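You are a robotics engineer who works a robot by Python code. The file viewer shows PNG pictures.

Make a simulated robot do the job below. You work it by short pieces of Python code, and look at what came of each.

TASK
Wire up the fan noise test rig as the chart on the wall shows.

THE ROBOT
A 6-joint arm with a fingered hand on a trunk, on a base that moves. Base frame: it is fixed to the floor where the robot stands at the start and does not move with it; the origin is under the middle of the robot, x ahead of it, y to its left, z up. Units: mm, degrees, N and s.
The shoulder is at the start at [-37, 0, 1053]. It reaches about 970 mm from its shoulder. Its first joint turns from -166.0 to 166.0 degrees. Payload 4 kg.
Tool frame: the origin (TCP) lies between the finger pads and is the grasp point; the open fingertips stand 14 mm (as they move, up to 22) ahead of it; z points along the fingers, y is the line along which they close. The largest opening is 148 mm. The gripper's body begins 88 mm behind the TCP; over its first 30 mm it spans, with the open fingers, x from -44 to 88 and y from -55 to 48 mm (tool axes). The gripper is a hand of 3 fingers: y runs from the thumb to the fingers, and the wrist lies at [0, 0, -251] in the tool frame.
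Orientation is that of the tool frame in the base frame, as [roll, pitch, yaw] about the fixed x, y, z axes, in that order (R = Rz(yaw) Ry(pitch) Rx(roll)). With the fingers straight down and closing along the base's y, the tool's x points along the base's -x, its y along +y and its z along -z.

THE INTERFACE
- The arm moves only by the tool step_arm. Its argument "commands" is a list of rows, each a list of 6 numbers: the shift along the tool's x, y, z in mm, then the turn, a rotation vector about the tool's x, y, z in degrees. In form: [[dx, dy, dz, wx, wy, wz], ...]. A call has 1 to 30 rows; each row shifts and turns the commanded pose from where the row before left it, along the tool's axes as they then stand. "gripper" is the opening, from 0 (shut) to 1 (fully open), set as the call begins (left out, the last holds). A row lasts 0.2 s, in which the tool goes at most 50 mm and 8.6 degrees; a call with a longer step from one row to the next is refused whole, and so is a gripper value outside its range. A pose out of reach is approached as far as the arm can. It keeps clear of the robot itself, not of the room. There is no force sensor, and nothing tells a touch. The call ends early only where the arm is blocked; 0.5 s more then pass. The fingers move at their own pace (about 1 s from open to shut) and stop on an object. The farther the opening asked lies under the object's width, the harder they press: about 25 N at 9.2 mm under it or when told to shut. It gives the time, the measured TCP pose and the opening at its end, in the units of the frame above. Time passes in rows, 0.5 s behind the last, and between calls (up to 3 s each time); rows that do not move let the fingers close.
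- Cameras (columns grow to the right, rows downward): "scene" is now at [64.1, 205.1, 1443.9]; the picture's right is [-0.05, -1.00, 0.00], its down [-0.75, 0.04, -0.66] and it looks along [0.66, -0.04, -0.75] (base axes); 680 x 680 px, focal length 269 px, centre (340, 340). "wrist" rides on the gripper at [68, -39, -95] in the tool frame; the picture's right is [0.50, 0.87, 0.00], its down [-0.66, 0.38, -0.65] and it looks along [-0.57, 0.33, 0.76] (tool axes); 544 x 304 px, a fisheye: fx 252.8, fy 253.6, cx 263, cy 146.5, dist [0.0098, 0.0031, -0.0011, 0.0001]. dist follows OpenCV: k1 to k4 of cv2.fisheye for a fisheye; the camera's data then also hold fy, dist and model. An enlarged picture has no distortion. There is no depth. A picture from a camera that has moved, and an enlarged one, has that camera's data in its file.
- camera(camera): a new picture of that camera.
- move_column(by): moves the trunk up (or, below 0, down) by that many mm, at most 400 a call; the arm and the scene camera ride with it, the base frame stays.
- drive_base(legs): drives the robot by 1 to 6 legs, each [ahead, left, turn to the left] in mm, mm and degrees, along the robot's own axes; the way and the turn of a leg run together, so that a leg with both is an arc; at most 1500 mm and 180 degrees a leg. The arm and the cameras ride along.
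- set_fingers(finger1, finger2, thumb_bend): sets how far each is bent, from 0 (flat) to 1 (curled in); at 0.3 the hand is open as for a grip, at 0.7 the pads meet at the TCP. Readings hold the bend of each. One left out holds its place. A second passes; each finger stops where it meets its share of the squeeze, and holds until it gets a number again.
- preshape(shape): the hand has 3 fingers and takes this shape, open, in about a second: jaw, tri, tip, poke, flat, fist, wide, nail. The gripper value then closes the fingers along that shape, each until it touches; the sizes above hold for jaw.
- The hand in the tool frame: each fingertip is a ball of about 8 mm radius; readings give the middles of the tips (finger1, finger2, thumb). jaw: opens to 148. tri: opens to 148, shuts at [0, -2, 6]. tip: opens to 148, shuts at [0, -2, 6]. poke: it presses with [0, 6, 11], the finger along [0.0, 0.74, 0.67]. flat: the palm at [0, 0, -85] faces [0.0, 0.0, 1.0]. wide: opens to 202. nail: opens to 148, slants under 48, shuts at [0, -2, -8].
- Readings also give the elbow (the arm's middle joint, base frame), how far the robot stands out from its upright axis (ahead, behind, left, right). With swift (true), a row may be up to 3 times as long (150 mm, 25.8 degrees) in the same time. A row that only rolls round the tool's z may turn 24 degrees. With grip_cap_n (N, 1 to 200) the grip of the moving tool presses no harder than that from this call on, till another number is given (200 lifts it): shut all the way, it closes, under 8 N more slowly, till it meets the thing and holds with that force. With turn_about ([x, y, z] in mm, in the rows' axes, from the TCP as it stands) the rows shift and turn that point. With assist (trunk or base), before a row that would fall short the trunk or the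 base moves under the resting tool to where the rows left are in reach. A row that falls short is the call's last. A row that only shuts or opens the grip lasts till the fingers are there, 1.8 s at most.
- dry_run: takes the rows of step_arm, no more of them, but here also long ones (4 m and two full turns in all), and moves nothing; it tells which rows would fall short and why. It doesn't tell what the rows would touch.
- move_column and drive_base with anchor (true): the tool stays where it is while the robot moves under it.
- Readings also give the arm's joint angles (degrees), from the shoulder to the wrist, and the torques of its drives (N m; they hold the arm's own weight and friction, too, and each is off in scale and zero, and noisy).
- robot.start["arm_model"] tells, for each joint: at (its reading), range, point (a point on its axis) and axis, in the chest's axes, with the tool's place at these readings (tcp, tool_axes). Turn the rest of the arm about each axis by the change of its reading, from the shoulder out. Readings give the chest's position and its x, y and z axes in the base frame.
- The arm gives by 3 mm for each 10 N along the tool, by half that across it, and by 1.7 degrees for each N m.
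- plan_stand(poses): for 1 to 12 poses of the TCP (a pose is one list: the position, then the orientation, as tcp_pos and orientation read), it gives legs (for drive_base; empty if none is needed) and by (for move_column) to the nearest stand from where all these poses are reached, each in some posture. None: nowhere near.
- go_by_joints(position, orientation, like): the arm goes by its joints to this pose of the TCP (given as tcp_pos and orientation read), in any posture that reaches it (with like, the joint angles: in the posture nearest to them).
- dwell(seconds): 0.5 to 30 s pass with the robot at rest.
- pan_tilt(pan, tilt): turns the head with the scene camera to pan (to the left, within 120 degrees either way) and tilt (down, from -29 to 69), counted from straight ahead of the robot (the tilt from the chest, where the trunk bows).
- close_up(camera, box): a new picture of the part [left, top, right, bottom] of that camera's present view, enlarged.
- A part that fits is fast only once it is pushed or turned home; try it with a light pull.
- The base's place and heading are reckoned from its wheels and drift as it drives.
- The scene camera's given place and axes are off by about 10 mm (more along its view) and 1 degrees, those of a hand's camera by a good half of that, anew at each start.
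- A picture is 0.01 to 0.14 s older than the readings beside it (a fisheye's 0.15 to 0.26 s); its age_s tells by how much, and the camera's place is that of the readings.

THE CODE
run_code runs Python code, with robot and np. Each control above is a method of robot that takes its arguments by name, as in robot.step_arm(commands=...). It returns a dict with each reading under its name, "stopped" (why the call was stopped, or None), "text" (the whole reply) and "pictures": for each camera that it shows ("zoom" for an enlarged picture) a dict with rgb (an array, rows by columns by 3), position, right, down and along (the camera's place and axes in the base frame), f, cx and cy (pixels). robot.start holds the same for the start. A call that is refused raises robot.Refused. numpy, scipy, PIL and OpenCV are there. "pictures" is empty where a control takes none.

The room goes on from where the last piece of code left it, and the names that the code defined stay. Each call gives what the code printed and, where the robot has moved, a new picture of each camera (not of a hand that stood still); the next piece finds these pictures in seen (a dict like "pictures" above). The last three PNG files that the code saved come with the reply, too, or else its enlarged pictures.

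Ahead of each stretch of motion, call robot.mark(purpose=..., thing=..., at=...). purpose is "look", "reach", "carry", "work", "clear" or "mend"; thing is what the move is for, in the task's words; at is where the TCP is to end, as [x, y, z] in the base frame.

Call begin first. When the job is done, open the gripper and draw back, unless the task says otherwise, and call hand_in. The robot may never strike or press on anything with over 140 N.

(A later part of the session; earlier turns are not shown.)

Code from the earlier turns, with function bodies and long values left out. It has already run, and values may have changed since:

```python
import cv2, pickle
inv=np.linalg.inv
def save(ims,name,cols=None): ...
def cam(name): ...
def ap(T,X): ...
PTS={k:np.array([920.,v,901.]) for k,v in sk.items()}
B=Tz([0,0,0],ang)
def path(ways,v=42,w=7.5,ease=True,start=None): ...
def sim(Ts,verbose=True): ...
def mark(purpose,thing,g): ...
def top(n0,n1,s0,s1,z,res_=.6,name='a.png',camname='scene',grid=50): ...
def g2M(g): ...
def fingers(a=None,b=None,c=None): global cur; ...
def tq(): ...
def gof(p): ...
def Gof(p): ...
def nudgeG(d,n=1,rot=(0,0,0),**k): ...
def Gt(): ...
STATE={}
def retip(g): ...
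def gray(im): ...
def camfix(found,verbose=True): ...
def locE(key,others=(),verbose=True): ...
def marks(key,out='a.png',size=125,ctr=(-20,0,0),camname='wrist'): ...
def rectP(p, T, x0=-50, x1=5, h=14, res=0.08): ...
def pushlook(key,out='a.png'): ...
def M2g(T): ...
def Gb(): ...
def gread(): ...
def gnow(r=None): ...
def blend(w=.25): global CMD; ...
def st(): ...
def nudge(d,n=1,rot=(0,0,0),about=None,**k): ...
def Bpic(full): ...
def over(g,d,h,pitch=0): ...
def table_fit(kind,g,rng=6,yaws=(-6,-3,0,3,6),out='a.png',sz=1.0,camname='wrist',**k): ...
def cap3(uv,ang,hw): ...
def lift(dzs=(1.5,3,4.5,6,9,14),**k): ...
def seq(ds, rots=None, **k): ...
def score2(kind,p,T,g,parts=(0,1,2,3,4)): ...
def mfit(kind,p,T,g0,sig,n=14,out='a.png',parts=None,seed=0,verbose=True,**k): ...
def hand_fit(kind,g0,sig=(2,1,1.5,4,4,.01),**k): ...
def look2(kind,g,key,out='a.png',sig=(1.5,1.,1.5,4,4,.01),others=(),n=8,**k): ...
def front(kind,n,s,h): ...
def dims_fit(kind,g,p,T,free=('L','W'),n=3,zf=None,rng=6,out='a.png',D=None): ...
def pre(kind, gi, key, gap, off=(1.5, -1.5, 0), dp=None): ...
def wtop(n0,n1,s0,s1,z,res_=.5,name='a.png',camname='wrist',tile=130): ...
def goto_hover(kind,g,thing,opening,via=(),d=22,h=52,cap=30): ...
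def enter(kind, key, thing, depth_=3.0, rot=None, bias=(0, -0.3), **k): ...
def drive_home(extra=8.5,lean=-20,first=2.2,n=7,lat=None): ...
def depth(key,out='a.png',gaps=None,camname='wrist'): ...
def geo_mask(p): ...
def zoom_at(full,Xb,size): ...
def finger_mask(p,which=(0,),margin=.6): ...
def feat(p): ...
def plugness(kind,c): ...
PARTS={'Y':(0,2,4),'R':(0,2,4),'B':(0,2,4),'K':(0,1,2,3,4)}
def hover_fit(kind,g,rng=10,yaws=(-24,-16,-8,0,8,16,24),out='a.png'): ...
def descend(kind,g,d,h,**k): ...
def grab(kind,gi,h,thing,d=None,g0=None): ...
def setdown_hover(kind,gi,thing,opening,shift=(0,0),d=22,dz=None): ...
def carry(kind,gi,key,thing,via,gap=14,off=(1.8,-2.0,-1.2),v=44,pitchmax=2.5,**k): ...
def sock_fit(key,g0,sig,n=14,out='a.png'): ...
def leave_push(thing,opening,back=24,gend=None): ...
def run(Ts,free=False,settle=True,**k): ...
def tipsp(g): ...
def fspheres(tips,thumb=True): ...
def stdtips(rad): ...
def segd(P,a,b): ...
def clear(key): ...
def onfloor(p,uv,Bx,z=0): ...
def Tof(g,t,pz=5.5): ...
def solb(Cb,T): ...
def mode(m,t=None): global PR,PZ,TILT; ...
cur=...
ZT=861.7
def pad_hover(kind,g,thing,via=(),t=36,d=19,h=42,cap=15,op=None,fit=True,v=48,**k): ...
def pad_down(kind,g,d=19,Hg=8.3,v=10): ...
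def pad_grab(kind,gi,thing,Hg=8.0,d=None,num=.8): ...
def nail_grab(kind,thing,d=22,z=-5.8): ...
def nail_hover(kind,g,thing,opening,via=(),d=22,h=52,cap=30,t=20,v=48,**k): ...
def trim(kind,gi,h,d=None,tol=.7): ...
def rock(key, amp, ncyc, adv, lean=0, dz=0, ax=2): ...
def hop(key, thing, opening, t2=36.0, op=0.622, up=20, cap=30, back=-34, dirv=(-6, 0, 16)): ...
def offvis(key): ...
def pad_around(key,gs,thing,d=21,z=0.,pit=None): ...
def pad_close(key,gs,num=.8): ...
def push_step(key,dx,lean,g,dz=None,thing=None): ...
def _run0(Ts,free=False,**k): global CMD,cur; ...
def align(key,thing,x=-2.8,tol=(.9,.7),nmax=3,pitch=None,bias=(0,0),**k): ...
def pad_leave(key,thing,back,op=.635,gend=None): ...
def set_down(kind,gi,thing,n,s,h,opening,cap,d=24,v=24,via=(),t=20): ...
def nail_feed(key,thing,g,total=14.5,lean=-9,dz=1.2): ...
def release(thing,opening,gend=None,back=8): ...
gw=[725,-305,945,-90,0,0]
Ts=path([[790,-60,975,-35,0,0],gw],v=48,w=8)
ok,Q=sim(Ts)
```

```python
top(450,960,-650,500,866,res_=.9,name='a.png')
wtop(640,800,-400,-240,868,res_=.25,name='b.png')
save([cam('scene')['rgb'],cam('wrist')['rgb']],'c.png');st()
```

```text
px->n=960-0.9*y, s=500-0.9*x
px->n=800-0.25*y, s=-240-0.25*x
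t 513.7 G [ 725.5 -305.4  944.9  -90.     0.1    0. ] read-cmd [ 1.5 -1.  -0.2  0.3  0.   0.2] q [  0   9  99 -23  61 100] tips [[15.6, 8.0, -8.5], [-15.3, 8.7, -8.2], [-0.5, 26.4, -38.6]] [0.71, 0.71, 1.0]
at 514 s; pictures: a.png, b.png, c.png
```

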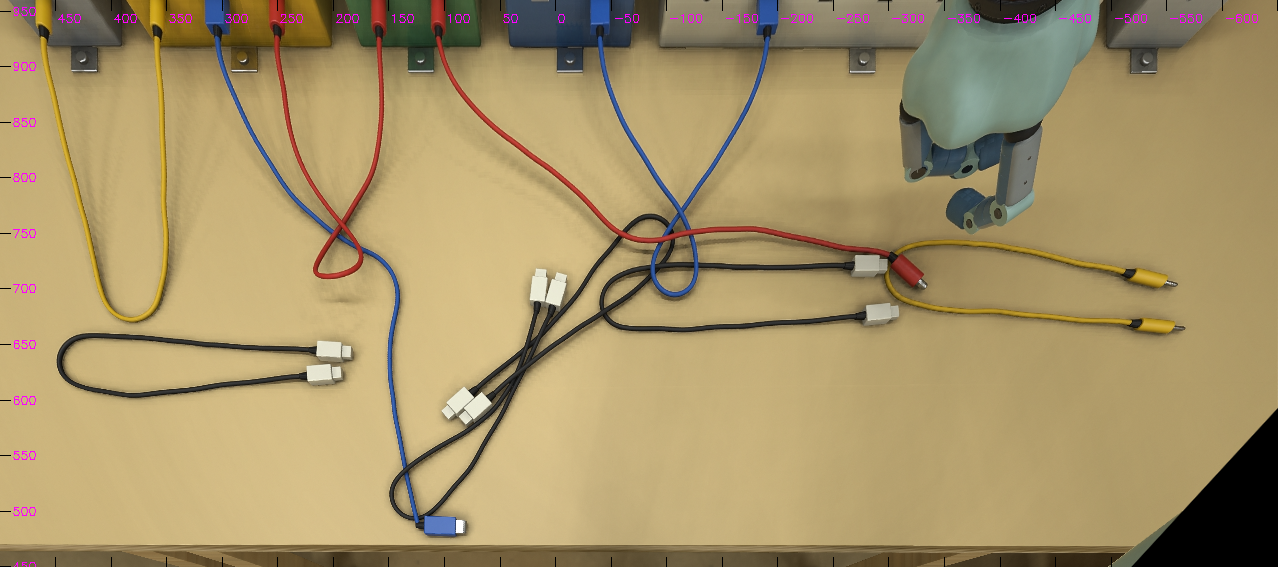

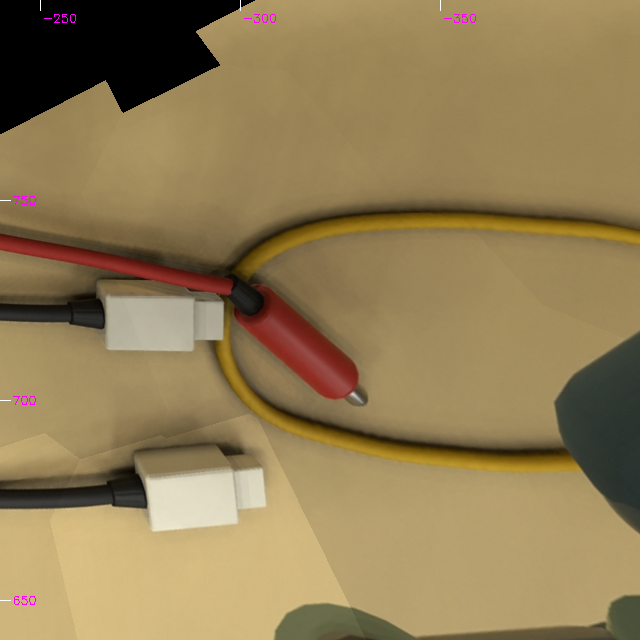

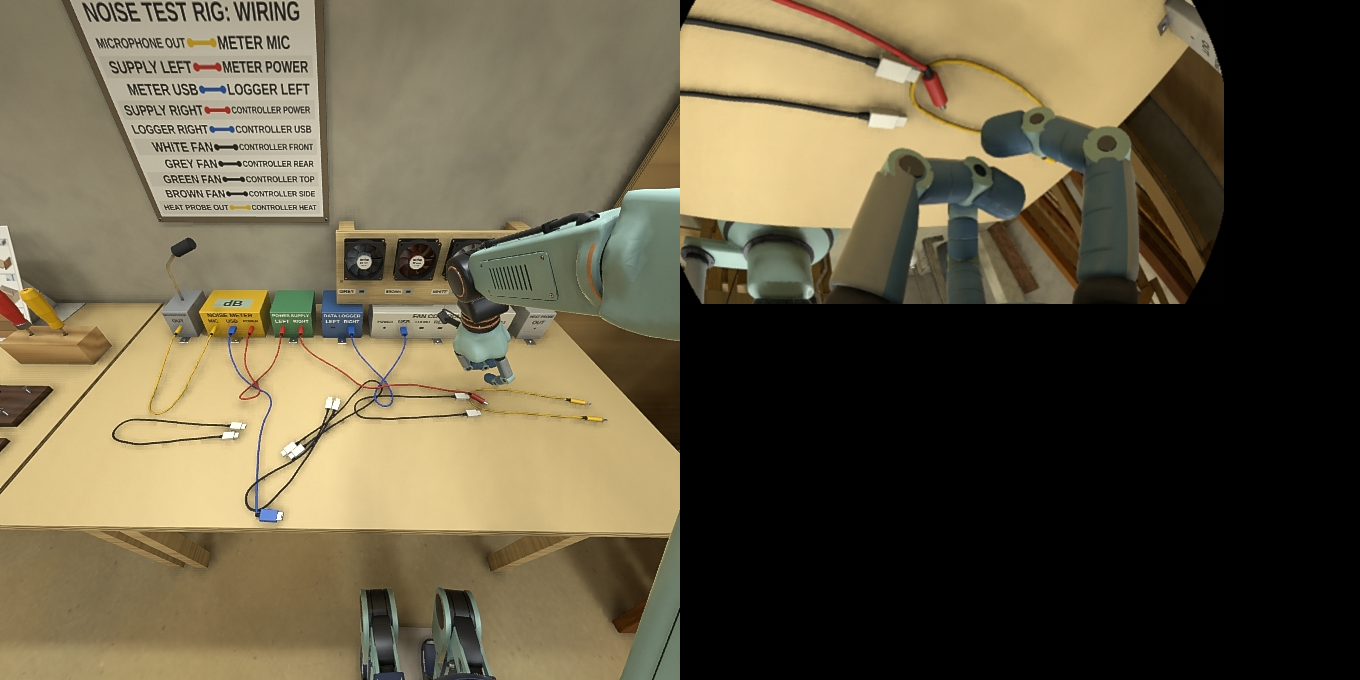

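```python
S=fspheres(cur['fingertips']);P=ap(inv(Gt()),S[:,:3]);print(np.c_[P,S[:,3]][:20].round(1))
g=hover_fit('R',front('R',715,-317,-133),rng=8);print(g);gR=g
```

```text
[[  2.4  15.6  -0.7   8.8]
 [  4.2  19.8   1.4   9.8]
 [  6.   23.9   3.5  10.3]
 [  8.1  28.9   6.   10.5]
 [ 10.6  34.7   9.   10.5]
 [ 10.6  38.2  15.   11. ]
 [ 10.5  41.7  20.9  11. ]
 [ 10.5  45.1  26.9  11. ]
 [ 10.5  48.6  32.8  11. ]
 [ 10.4  52.1  38.7  11. ]
 [  3.2 -15.3  -0.8   8.8]
 [  4.9 -19.5   1.3   9.8]
 [  6.7 -23.6   3.5  10.3]
 [  8.9 -28.6   6.   10.5]
 [ 11.4 -34.4   9.   10.5]
 [ 11.3 -37.9  14.9  11. ]
 [ 11.3 -41.4  20.9  11. ]
 [ 11.3 -44.8  26.8  11. ]
 [ 11.2 -48.3  32.8  11. ]
 [ 11.2 -51.8  38.7  11. ]]
R g [ 704.04 -325.9   864.97 -131.19    0.      0.  ] score 6.78 sd [0.21 0.25 0.35 0.11 0.02 0.02]
table by vision 859.0
[ 704.04 -325.9   864.97 -131.19    0.      0.  ]
at 514 s; pictures: a.png
```

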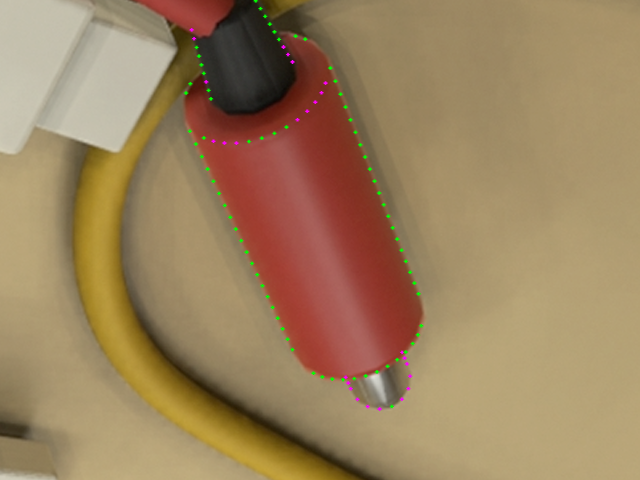

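```python
gl=np.array([711.5,-350,gR[2]+4.1+3.0,-131.2,0,0])
Ts=path([gl+[3,8,26,8,0,0],gl],v=22,w=8);ok,Q=sim(Ts)
if ok:
    mark('reach','red plug (controller power)',over(gR,22,4.1));run(Ts);tq()
    g0=M2g(inv(g2M(gread()))@g2M(gR));print(g0)
    gi=hand_fit('R',g0,sig=(2.5,2.5,2.5,2,.01,.01),n=10,parts=PARTS['R'])
    save(cam('wrist')['rgb'],'b.png')
```

```text
sim ok True n 7 end [  8.  21.  94. -17.  66. 132.   0.] min [ -0.   9.  94. -23.  61. 101.   0.] max [  8.  21.  99. -17.  67. 132.   0.] min|J6| 61.0 maxstep [1. 2. 1. 1. 2. 5.]
t 515.6 G [ 711.5 -350.   872.1 -131.2    0.     0. ] read-cmd [-0.1 -1.  -1.3  0.1  0.1  0. ] q [  8  21  94 -16  66 131] tips [[15.6, 8.0, -8.5], [-15.3, 8.7, -8.2], [0.1, 27.8, -40.7]] [0.71, 0.71, 1.0]
tq [  0.38 -17.84  -5.81  -0.28  -0.05   0.02]
[-14.05 -22.06  -5.8   -0.04  -0.1    0.  ]
R g [-15.3  -19.81  -3.54   1.64  -0.1    0.  ] score 4.52 sd [0.22 0.44 0.36 0.35 0.02 0.02]
at 516 s; pictures: scene, wrist, a.png, b.png
```

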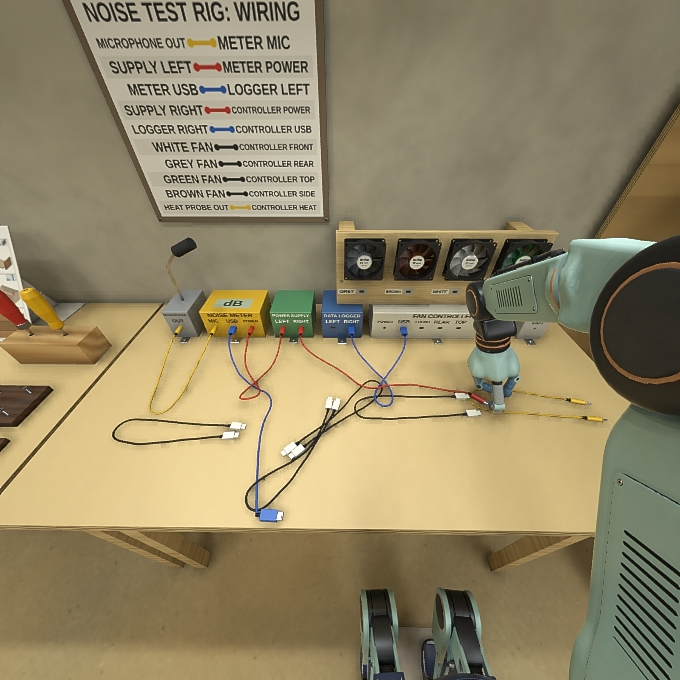

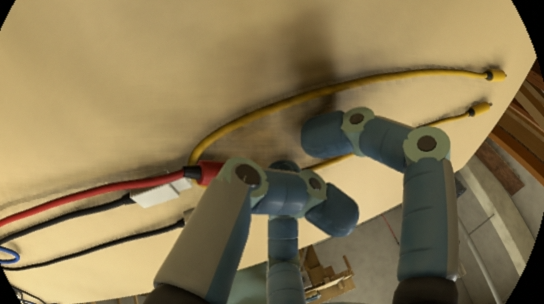

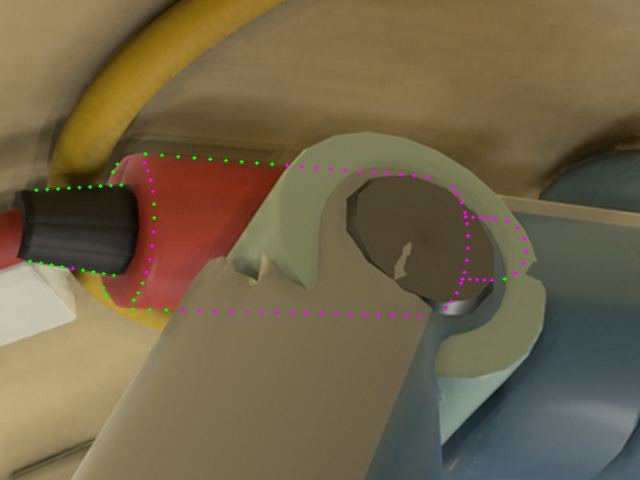

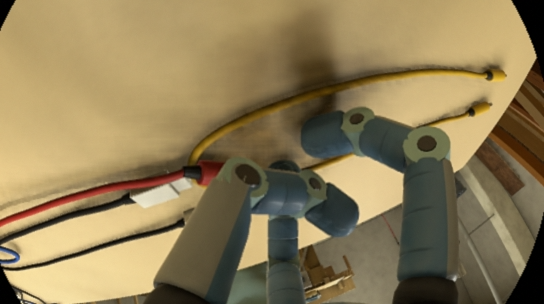

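```python
g=gnow();Mg=g2M(g);ws=[np.r_[ap(Mg,p),g[3:]] for p in ([2.5,-8,.2],[1.5,-15,.3],[-5,-19.3,.3],[-20,-19.9,.4],[-37.3,-20.3,.5])]
Ts=path(ws,v=9,w=8);ok,Q=sim(Ts)
if ok:
    run(Ts);tq()
    gi=hand_fit('R',[22,0,-4.1,1,0,0],sig=(2,2,2,3,3,.01),n=10,parts=PARTS['R'])
```

```text
sim ok True n 8 end [  3.  22.  92. -16.  68. 136.   0.] min [  3.  19.  92. -17.  65. 132.   0.] max [  8.  22.  97. -16.  68. 136.   0.] min|J6| 65.0 maxstep [1. 1. 2. 0. 1. 1.]
t 517.7 G [ 720.8 -308.6  872.6 -131.2    0.     0. ] read-cmd [ 0.5 -0.6 -0.6  0.2  0.2 -0.1] q [  3  22  92 -16  68 136] tips [[15.6, 8.0, -8.5], [-14.9, 9.4, -8.0], [-0.5, 28.2, -41.1]] [0.71, 0.71, 1.0]
tq [  0.45 -18.64  -6.02  -0.08   0.18   0.02]
R g [19.02  1.17 -3.96  0.03  2.58  0.  ] score 5.88 sd [0.31 0.22 0.19 0.26 0.25 0.02]
at 518 s; pictures: scene, wrist, a.png
```

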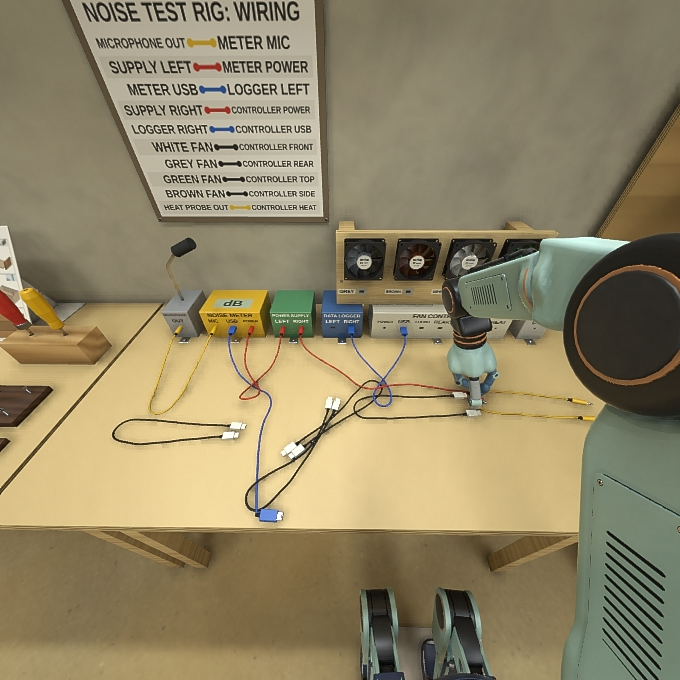

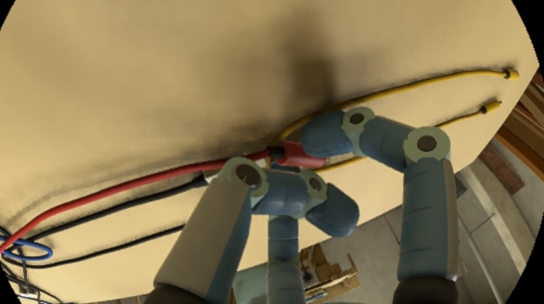

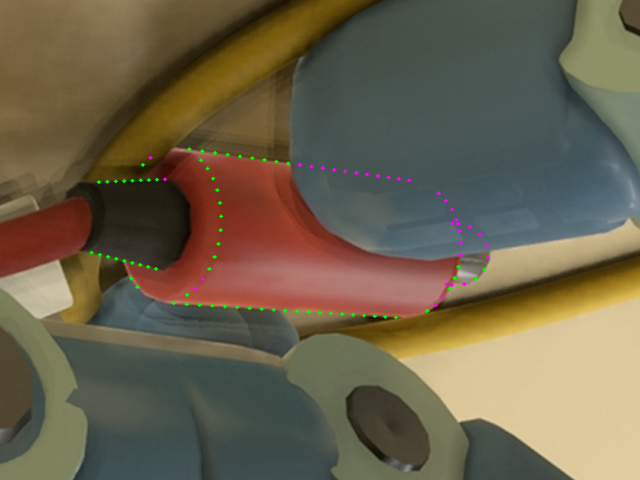

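```python
nudgeG([-3.2,.9,-.2],settle=False);tq()
gi=nail_grab('R','red plug (controller power)',d=22,z=-4)
```

```text
t 518.4 G [ 723.6 -306.7  872.4 -131.2    0.     0. ] read-cmd [ 2.3  0.1 -1.4  0.2  0.2 -0.1] q [  3  22  92 -16  68 136] tips [[15.6, 8.0, -8.5], [-14.9, 9.4, -8.0], [0.0, 28.5, -38.9]] [0.71, 0.71, 1.0]
tq [  0.36 -18.33  -6.24  -0.16   0.15   0.05]
t 519.3 G [ 723.6 -306.7  872.4 -131.2    0.     0. ] read-cmd [ 2.3  0.1 -1.5  0.2  0.2 -0.1] q [  3  22  92 -16  68 136] tips [[11.3, 1.0, -9.1], [-11.0, 2.5, -9.5], [0.0, 28.5, -38.9]] [0.73, 0.73, 1.0]
tips in G [[-4.4, 11.3, -2.6], [-3.1, -11.0, -1.7], [11.3, 0.0, 34.9]]
tq [  0.26 -18.66  -6.52  -0.17   0.28   0.06]
t 520.6 G [ 723.6 -306.7  888.4 -131.2    0.     0. ] read-cmd [ 0.2 -0.8 -2.   0.1  0.3  0.1] q [  3  21  91 -16  70 135] tips [[12.2, 1.7, -9.4], [-11.0, 2.5, -9.5], [-0.2, 29.6, -39.1]] [0.73, 0.73, 1.0]
tq [  0.16 -17.98  -6.65  -0.27   0.3    0.07]
[[-3.8, 12.2, -2.0], [-3.1, -11.0, -1.7], [12.2, -0.2, 35.4]]
R g [14.72  0.3  -3.83 -0.67  1.25  0.  ] score 6.61 sd [0.33 0.24 0.21 0.27 0.29 0.02]
tips in plug [[-18.7, 11.7, 1.4], [-17.8, -11.5, 1.8]]
at 521 s; pictures: scene, wrist, a.png
```

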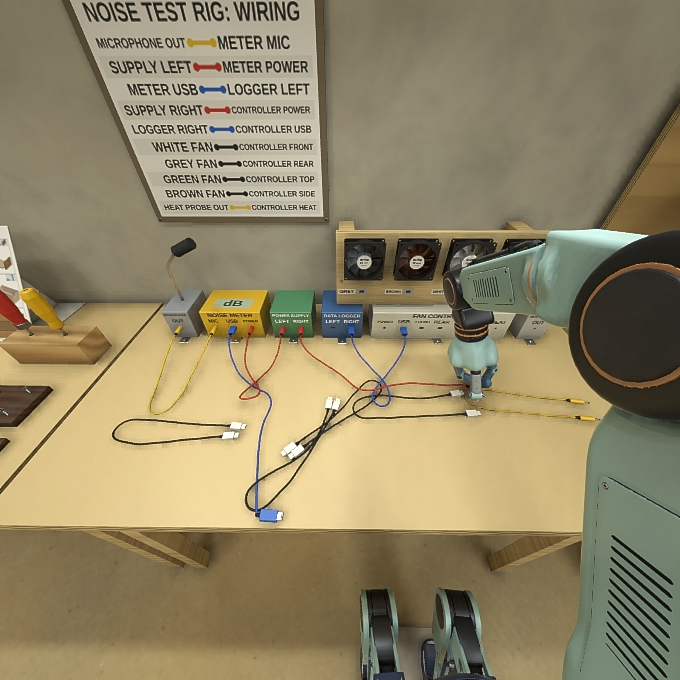

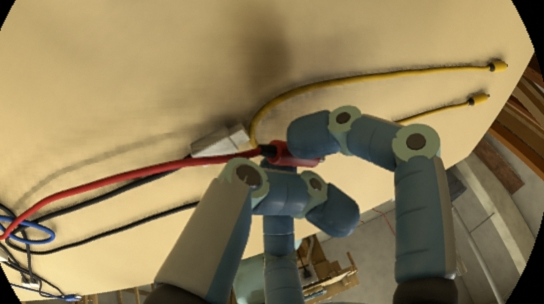

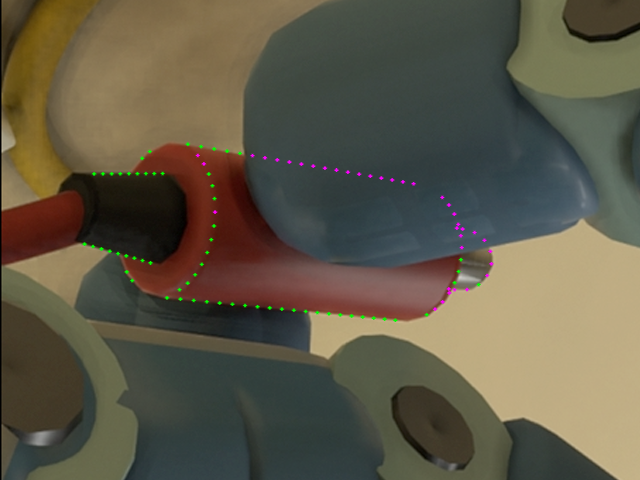

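```python
th='red plug (controller power)'
gi=carry('R',gi,'cP',th,via=[[728,-290,940,-112,0,0],[770,-190,965,-45,0,0]],gap=9,off=(1.5,0,1));clear('cP')
```

```text
sim ok True n 19 end [-10.  22.  85.  -8.  40.  14.   0.] min [-13.   7.  85. -25.  38.  14.   0.] max [  3.  22. 100.  -8.  71. 136.   0.] min|J6| 38.0 maxstep [ 2.  6.  7.  4.  3. 11.]
t 525.2 G [ 885.7 -127.7  903.8    0.7   -1.2    0. ] read-cmd [ 1.5 -0.9 -1.7  0.1  0.2  0.2] q [-10  23  85  -7  40  12] tips [[12.2, 1.7, -9.4], [-11.0, 2.5, -9.5], [-0.2, 29.6, -39.1]] [0.73, 0.73, 1.0]
tq [ -0.52 -20.17  -7.13  -0.05  -0.41   0.09]
camfix [] + 27 [ 1.12  0.59  1.68 -0.1   0.04 -0.01] sd [0.2  0.2  0.34] res [0.3 1.6] out 0
R g [14.77  0.1  -3.74 -1.24  0.47  0.  ] score 6.87 sd [0.33 0.24 0.2  0.25 0.28 0.02]
tip-socket [-10.1   -2.31  -1.06] plug ypr [-0.4 -0.6  0. ] G [-32.9  -2.6   2.3] vis-cmd [ 1.4 -1.8  0.4] pinch in plug [-18.3   0.1   1.7]
face clearance 14.1 34 [-25.1  -2.5  37.5]
at 525 s; pictures: scene, wrist, a.png
```

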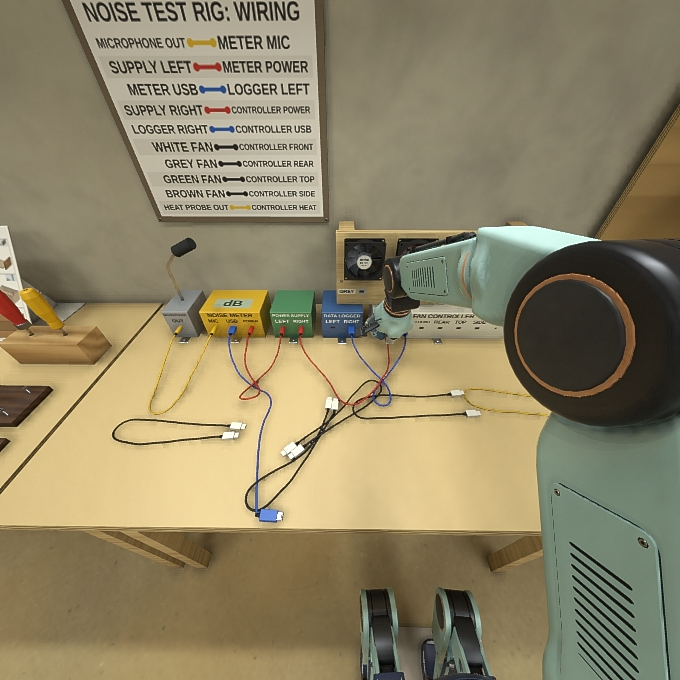

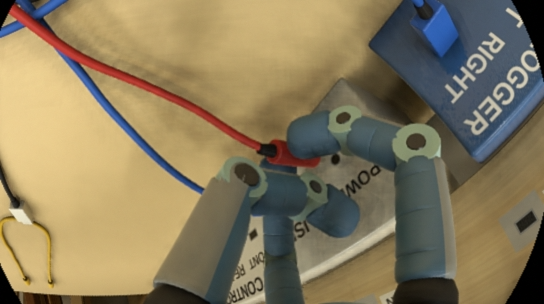

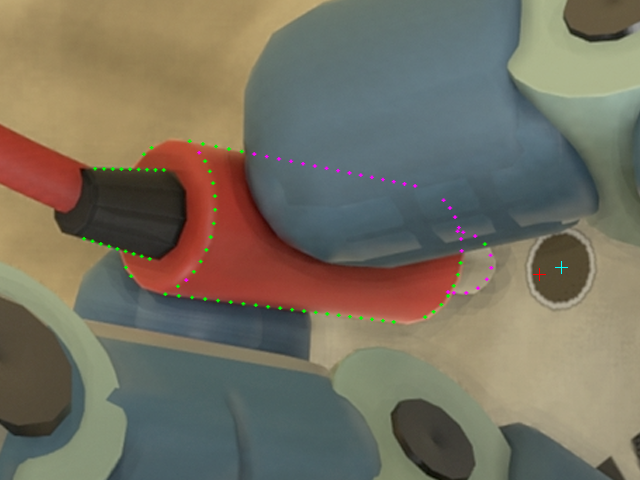

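```python
gi=align('cP',th);clear('cP')
```

```text
move [7.3  2.31 1.06]
t 526.2 G [ 893.  -125.4  904.9    0.7   -1.2    0. ] read-cmd [ 1.1 -0.8 -0.   0.1  0.2  0.2] q [-10  24  83  -7  41  13] tips [[12.2, 1.7, -9.4], [-11.0, 2.5, -9.5], [-0.2, 29.6, -39.1]] [0.73, 0.73, 1.0]
camfix [] + 23 [ 1.53  1.    1.02 -0.11  0.06  0.02] sd [0.21 0.22 0.35] res [0.2 0.6] out 0
R g [14.78  0.32 -3.38 -0.84 -0.17  0.  ] score 7.15 sd [0.31 0.23 0.2  0.24 0.26 0.02]
tip-socket [-2.43  0.83  0.43] plug ypr [-0.  -1.3  0. ] G [-25.3   0.3   3.3] vis-cmd [ 1.7 -1.2  0.3] pinch in plug [-18.3   0.    1.6]
tq [ -0.63 -20.48  -7.2   -0.02  -0.39   0.1 ]
face clearance 6.4 34 [-17.4   0.4  38.5]
at 526 s; pictures: scene, wrist, a.png
```

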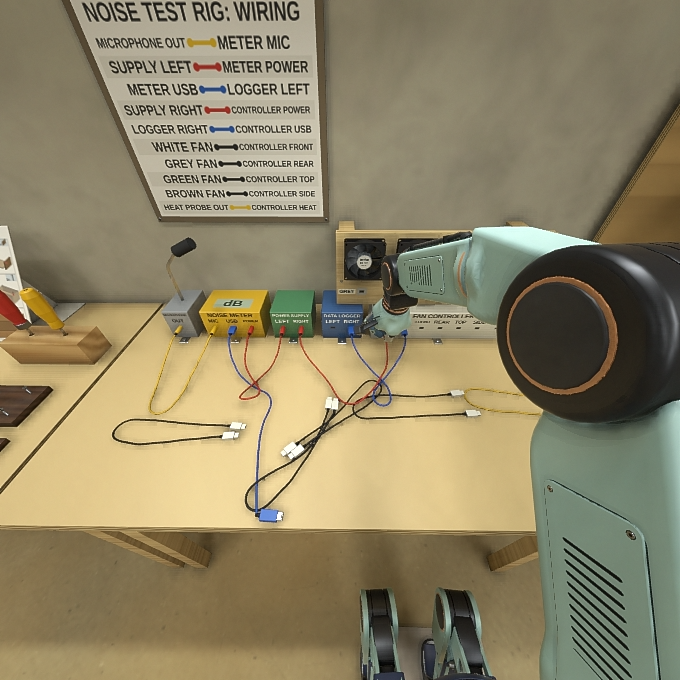

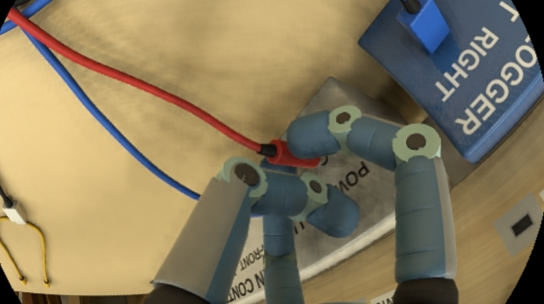

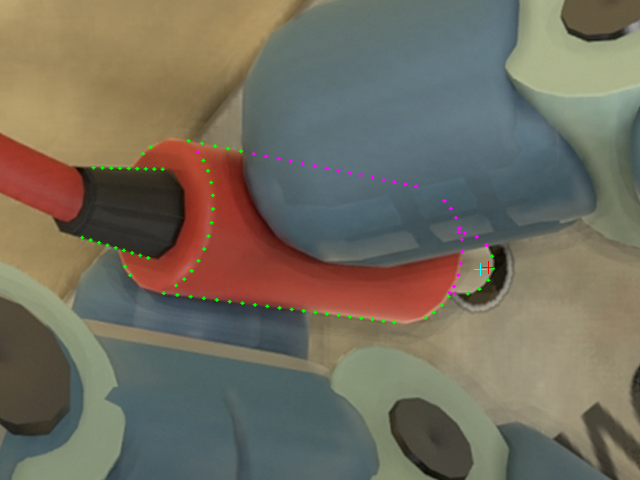

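```python
mark('work',th,gnow()+[18,0,0,0,-14,0])
seq([[1.6,-.5,-.3],[2.2,0,0],[2.4,0,0]]);tq()
gi=look2('R',gi+[-1,0,0,0,0,0],'cP',sig=(2,1,1,3,3,.01),n=8,parts=PARTS['R']);clear('cP')
```

```text
t 527.2 G [ 899.2 -125.9  904.6    0.7   -1.2    0. ] read-cmd [-1.8 -1.3 -0.9  0.1  0.2  0.2] q [-10  24  82  -7  41  12] tips [[10.7, 1.7, -9.7], [-11.3, 1.7, -9.3], [-0.2, 29.6, -39.1]] [0.74, 0.74, 1.0]
tq [ -0.43 -20.93  -8.42  -0.14  -1.11   0.04]
camfix [] + 21 [ 0.66  0.41  0.05 -0.06  0.07 -0.09] sd [0.24 0.26 0.35] res [0.2 1. ] out 0
R g [14.23 -0.78 -3.41 -1.07 -2.68  0.  ] score 6.26 sd [0.37 0.26 0.22 0.26 0.31 0.02]
tip-socket [ 1.7  -0.33 -0.04] plug ypr [-0.2 -3.8  0. ] G [-20.6   0.3   2.6] vis-cmd [ 0.2 -0.8 -0.1] pinch in plug [-18.    0.1   2.3]
face clearance 1.7 34 [-12.7   0.4  37.8]
at 527 s; pictures: scene, wrist, a.png
```

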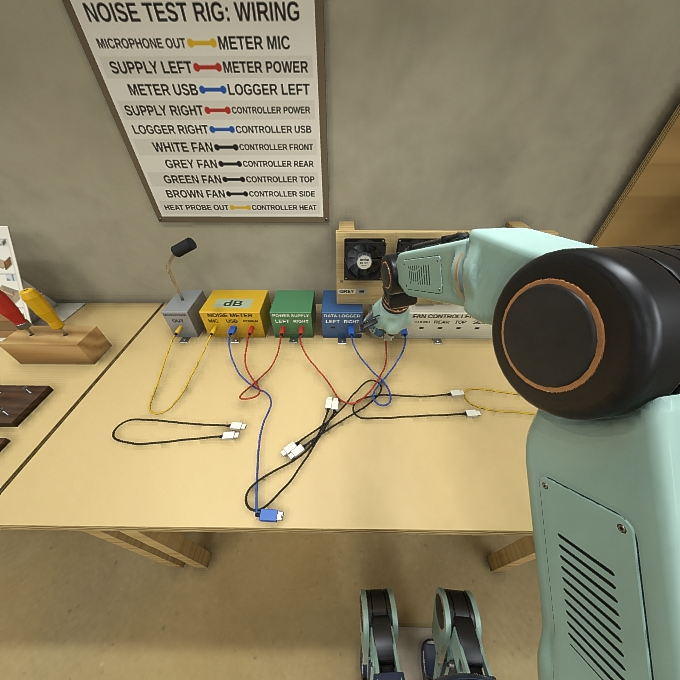

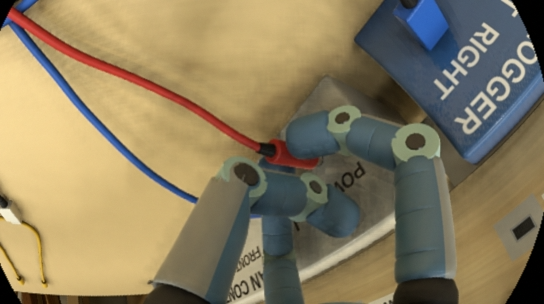

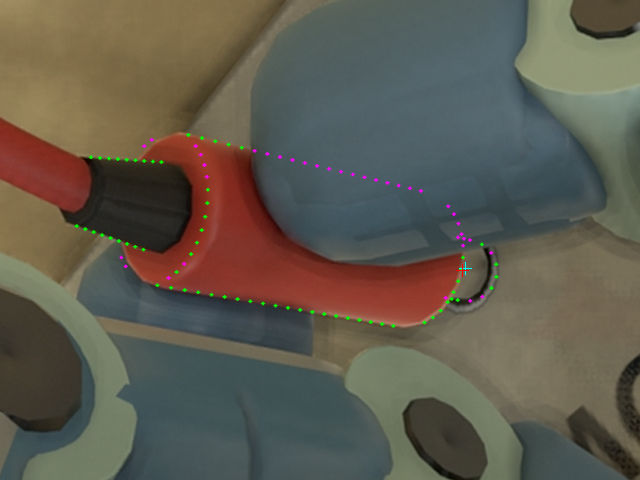

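```python
drive_home(extra=8,lean=-16,first=1.4);clear('cP')
```

```text
gap 6.3 lat [0.  0.2 1.7]
t 529.3 G [ 912.3 -125.6  907.8    0.7  -17.2   -0.2] read-cmd [-3.2 -0.8 -1.9 -0.2  0.2 -0.1] q [-11  20  95 -26  18  31] tips [[11.6, -0.6, -10.5], [-10.2, -3.5, -12.2], [-0.2, 29.6, -39.1]] [0.74, 0.76, 1.0]
tq [  0.12 -21.91 -12.7   -0.54  -2.81   0.12]
cP gap 3.47 on axis 2.66 g [-3.5  0.6  0.3 -3.8  1.9  0. ] score 6.3 G [-10.3   0.3   5. ] tips [[-16.0, 11.8, 1.3], [-19.1, -10.0, 1.1]] nlab 20
face clearance 0.5 4 [-11.   31.1  12.8]
at 529 s; pictures: scene, wrist, a.png
```

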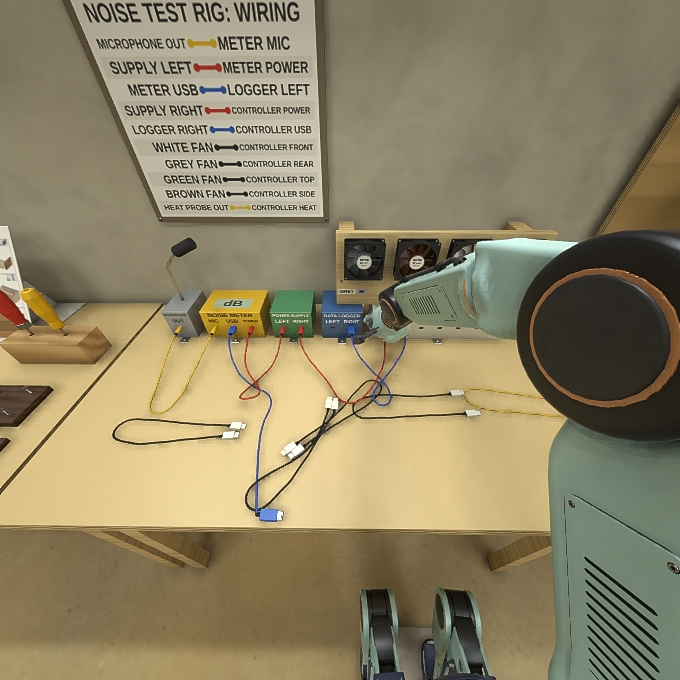

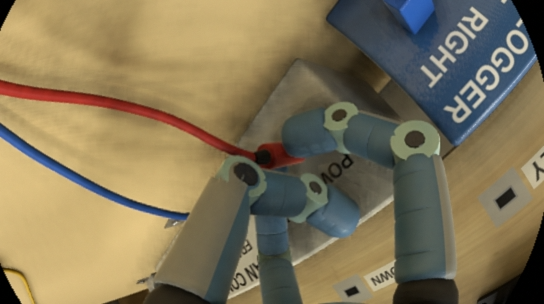

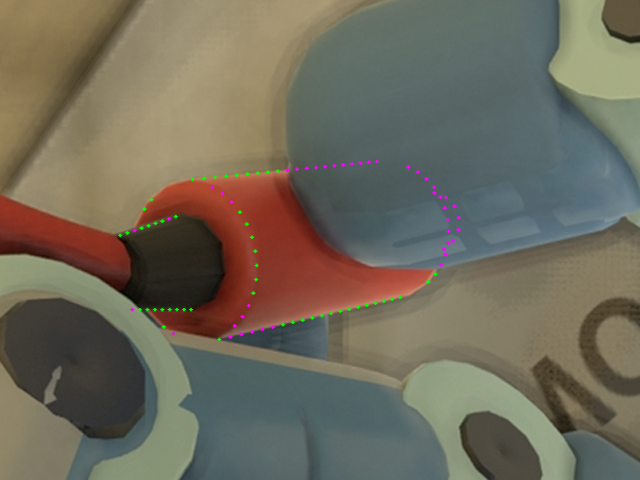

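```python
mark('work',th,gnow()+[-20,0,0,0,0,0])
seq([[-2.5,0,0],[-2.5,0,-.3]],grip_cap_n=2);tq();print(ap(inv(Gt()),np.array(cur['fingertips'])).round(1));print(cur['text'][:900]);depth('cP')
```

```text
t 530.2 G [ 907.3 -125.6  907.5    0.7  -17.2   -0.2] read-cmd [ 0.1 -1.2 -0.6 -0.2  0.2 -0.3] q [-11  20  96 -26  18  32] tips [[12.5, -0.4, -10.3], [-10.9, -3.2, -10.9], [0.2, 27.0, -37.5]] [0.74, 0.75, 1.0]
tq [ -0.05 -19.63  -8.61  -0.08  -0.81   0.02]
[[ -6.1  12.5  -1.9]
 [ -9.  -10.9  -2.3]
 [ 10.3   0.2  33. ]]
time: 530.2
tcp_pos: [899.9, 179.0, 895.4]
orientation: [143.0, 0.4, 109.8]
width: 25.6
shape: fingers
bend: [0.74, 0.75, 1.0]
fingertips: [[12.5, -0.4, -10.3], [-10.9, -3.2, -10.9], [0.2, 27.0, -37.5]]
joint angles: [-10.6, 19.8, 0.0, 95.8, -26.5, 17.6, 31.5]
joint torques: [-0.05, -19.63, 0.36, -8.61, -0.08, -0.81, 0.02]
elbow: [501.0, -22.6, 1273.7]
joints allow a turn about the tool's z of: [140.0, -200.0]
trunk travel left (down, up): [-125.0, 192.0]
robot x, y, heading: [329.2, -111.6, 19.0]
stands out: [647.0, 317.0, 335.0, 260.0]
chest position: [269.4, -133.5, 982.0]
chest axes: [[0.9252, 0.3192, -0.2054], [-0.3261, 0.9453, -0.0001], [0.1942, 0.067, 0.9787]]
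head pan, tilt: [0.0, 42.0]
cP gap 3.27 on axis 2.68 g [-3.3  0.3  0.4 -1.4  1.4  0. ] score 5.7 G [-11.9   0.1   5.6] tips [[-17.3, 12.5, 1.9], [-19.7, -10.9, 0.9]] nlab 21
at 530 s; pictures: scene, wrist, a.png
```

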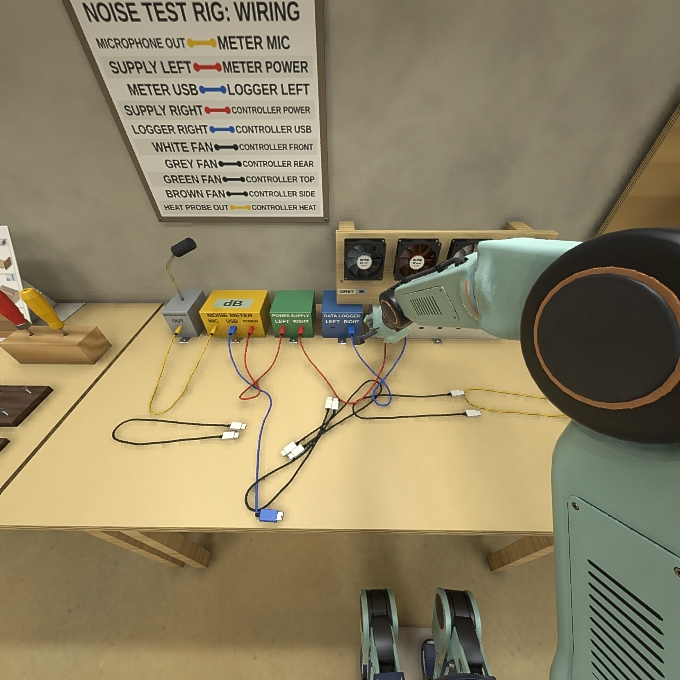

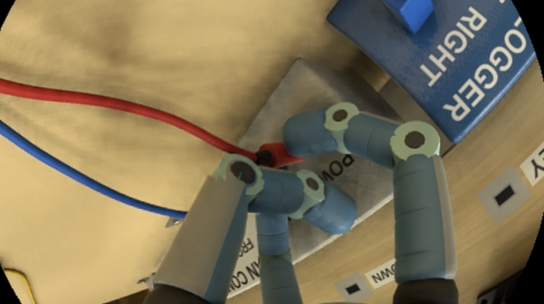

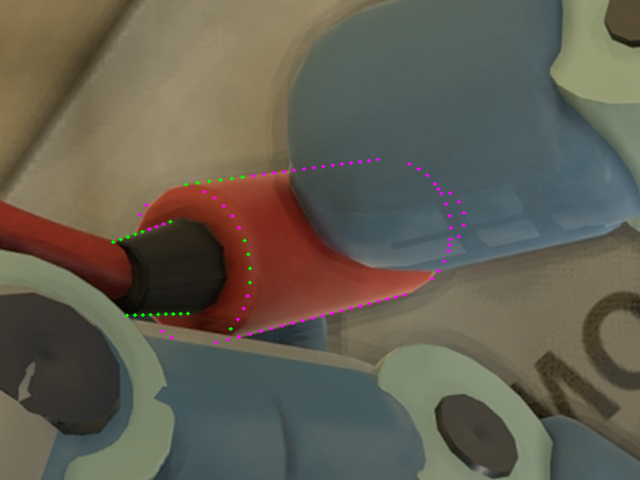

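```python
seq([[-3,0,0],[-3,0,0]]);tq();print(ap(inv(Gt()),np.array(cur['fingertips'])).round(1));depth('cP')
```

```text
t 531.1 G [ 901.3 -125.6  907.5    0.7  -17.2   -0.2] read-cmd [ 0.7  0.5 -1.  -0.1  0.1 -0.1] q [-11  19  97 -28  17  33] tips [[12.0, 1.0, -9.5], [-12.5, -1.4, -9.9], [-0.3, 27.4, -38.1]] [0.73, 0.74, 0.99]
tq [ -1.35 -18.85  -6.14   0.13  -0.03   0.04]
[[ -4.5  12.   -2.2]
 [ -6.9 -12.5  -2.6]
 [ 10.5  -0.3  33.7]]
cP gap 3.14 on axis 2.64 g [-3.1  0.3  0.3 -2.1  1.3  0. ] score 5.8 G [-16.1   0.5   5.5] tips [[-19.9, 12.4, 2.1], [-21.8, -12.1, 1.1]] nlab 26
at 531 s; pictures: scene, wrist, a.png
```

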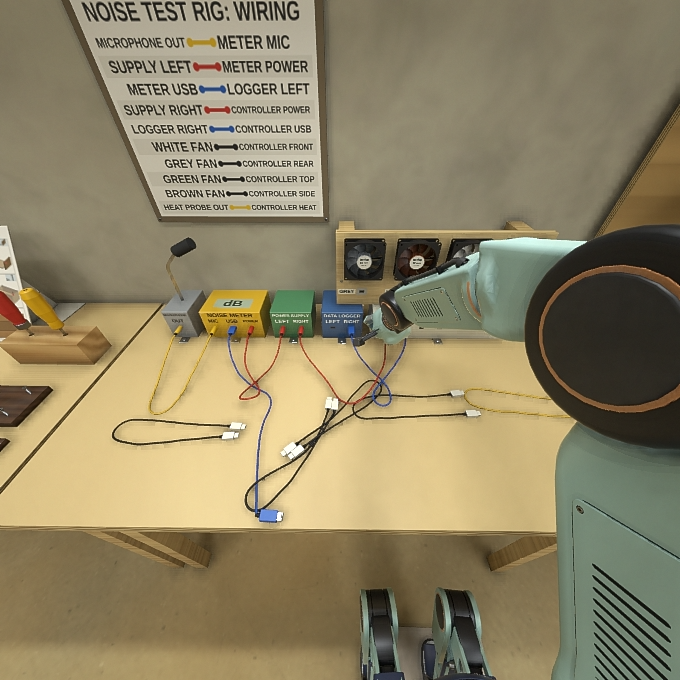

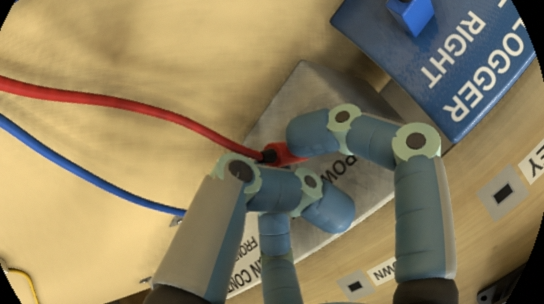

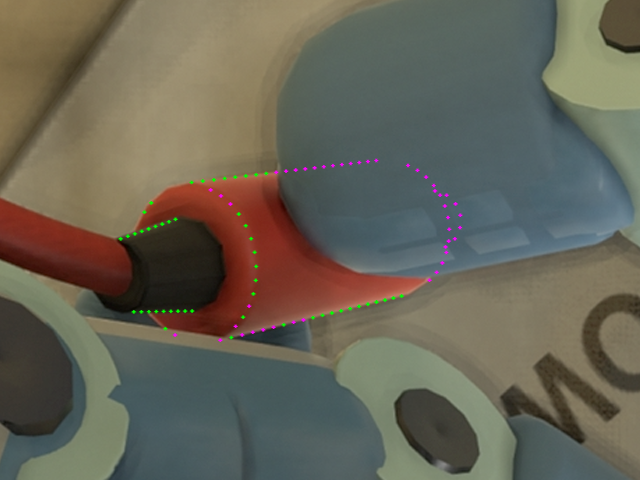

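```python
seq([[-4,0,-.3]]*4);tq();print(ap(inv(Gt()),np.array(cur['fingertips'])).round(1));depth('cP')
```

```text
t 532.8 G [ 885.3 -125.6  906.3    0.7  -17.2   -0.2] read-cmd [ 0.4 -0.3 -0.  -0.1  0.1 -0.3] q [-11  17 101 -31  16  37] tips [[9.7, -0.3, -10.4], [-8.3, -2.0, -12.1], [0.0, 25.4, -38.8]] [0.75, 0.76, 1.0]
tq [ -0.61 -17.27  -7.1    0.    -0.46   0.04]
[[-6.1  9.7 -1.8]
 [-8.2 -8.3 -0.8]
 [ 8.4  0.  33.7]]
cP gap 9.38 on axis 8.4 g [-9.4  0.6  0.4 -4.9  0.   0. ] score 3.2 G [-33.1   1.4   5.4] tips [[-38.5, 11.0, 1.8], [-40.7, -7.0, 2.3]] nlab 31
at 533 s; pictures: scene, wrist, a.png
```

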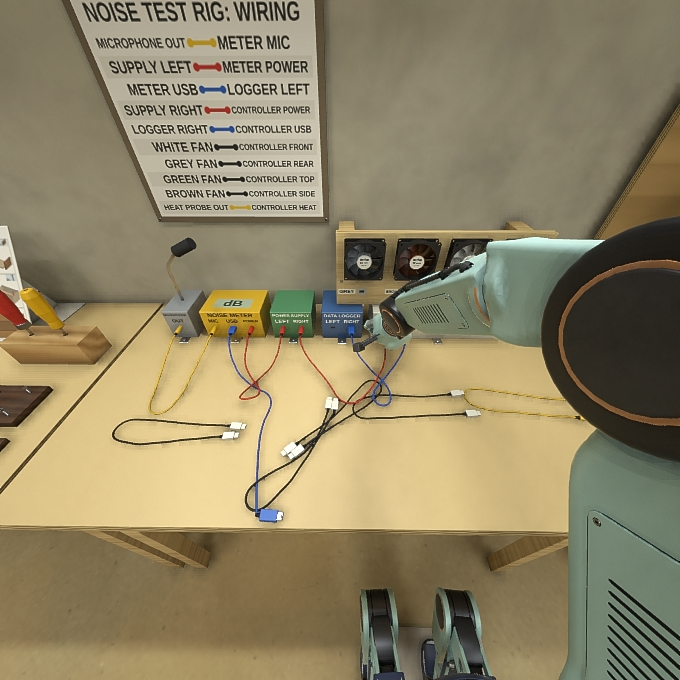

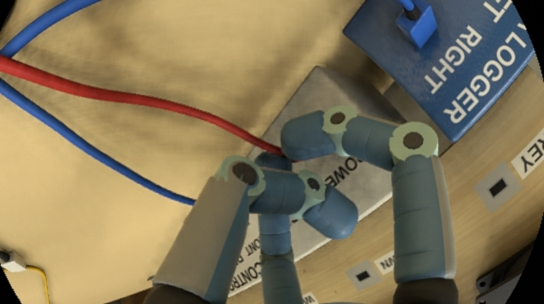

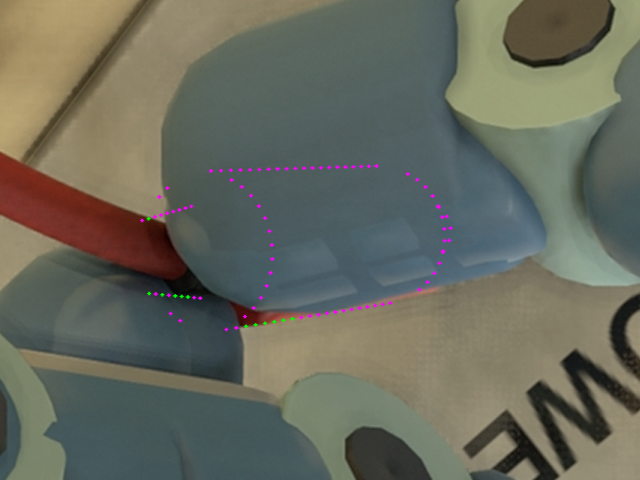

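```python
def tipsock(key):
    full,E,fd=locE(key,verbose=False);GB=E@inv(B)@Gof(full);STATE.update(GB=GB,key=key)
    t=ap(GB@inv(Gt()),np.array(cur['fingertips']))[:2]-PTS[key];print('G',(GB[:3,3]-PTS[key]).round(1),'tips',t.round(1).tolist(),'mid',t.mean(0).round(1),len(fd))
    save(cv2.resize(zoom_at(full,ap(B@inv(E),PTS[key]+[-22,0,0]),130)['rgb'],(640,640)),'a.png');return t
mark('work',th,gnow()+[13,0,0,0,0,0])
seq([[1,-1,-1.2],[1.5,-.5,-.6],[2,0,0],[2,0,0],[2,0,0],[2,0,0]],grip_cap_n=20);tq();t=tipsock('cP')
```

```text
t 534.5 G [ 895.8 -127.1  904.5    0.7  -17.2   -0.2] read-cmd [-3.8 -0.3 -0.5 -0.1  0.1 -0.3] q [-11  18  99 -29  16  34] tips [[9.9, -4.0, -13.5], [-8.7, -5.3, -14.0], [0.3, 28.4, -39.8]] [0.76, 0.77, 1.0]
tq [  0.72 -19.27 -10.32  -0.43  -1.84   0.1 ]
G [-26.1  -1.2   3.2] tips [[-36.3, 8.6, -0.1], [-37.5, -10.0, -0.3]] mid [-36.9  -0.7  -0.2] 25
at 535 s; pictures: scene, wrist, a.png
```

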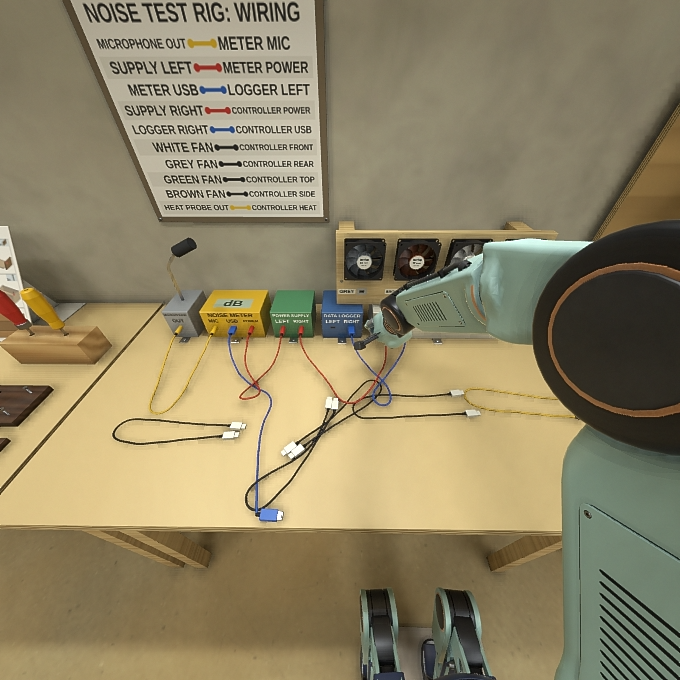

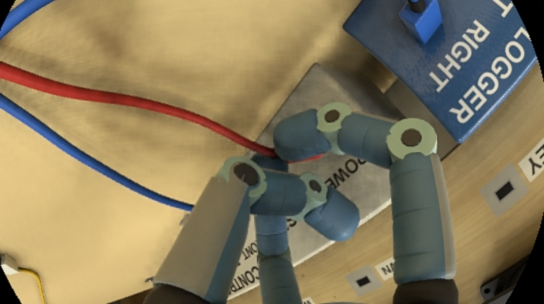

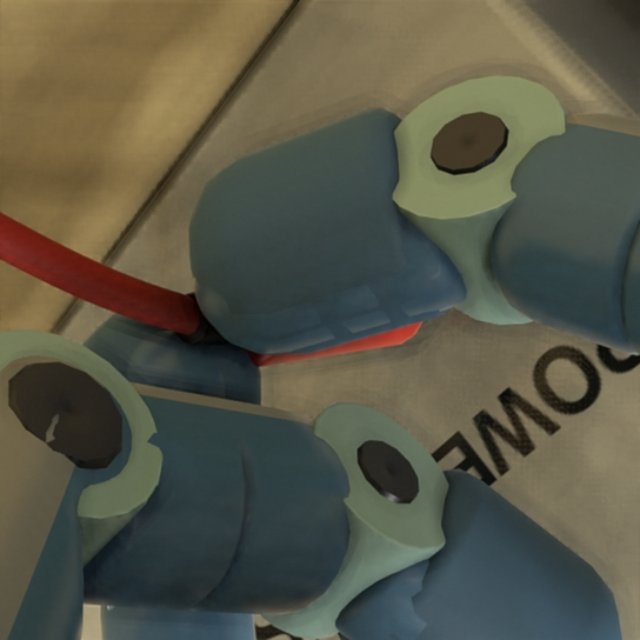

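```python
seq([[2,.3,.1]]*4,grip_cap_n=30);tq();t=tipsock('cP')
```

```text
t 535.8 G [ 903.8 -125.9  904.9    0.7  -17.2   -0.2] read-cmd [-5.9 -1.7  0.5 -0.1  0.1 -0.3] q [-11  19  97 -28  17  33] tips [[10.5, -6.3, -14.3], [-9.2, -6.0, -15.5], [0.4, 29.9, -38.9]] [0.77, 0.77, 1.0]
tq [ -0.27 -18.48 -12.51  -0.5   -2.71   0.11]
G [-19.9  -0.4   4.8] tips [[-32.3, 10.0, 0.7], [-32.7, -9.7, 2.0]] mid [-32.5   0.2   1.4] 24
at 536 s; pictures: scene, wrist, a.png
```

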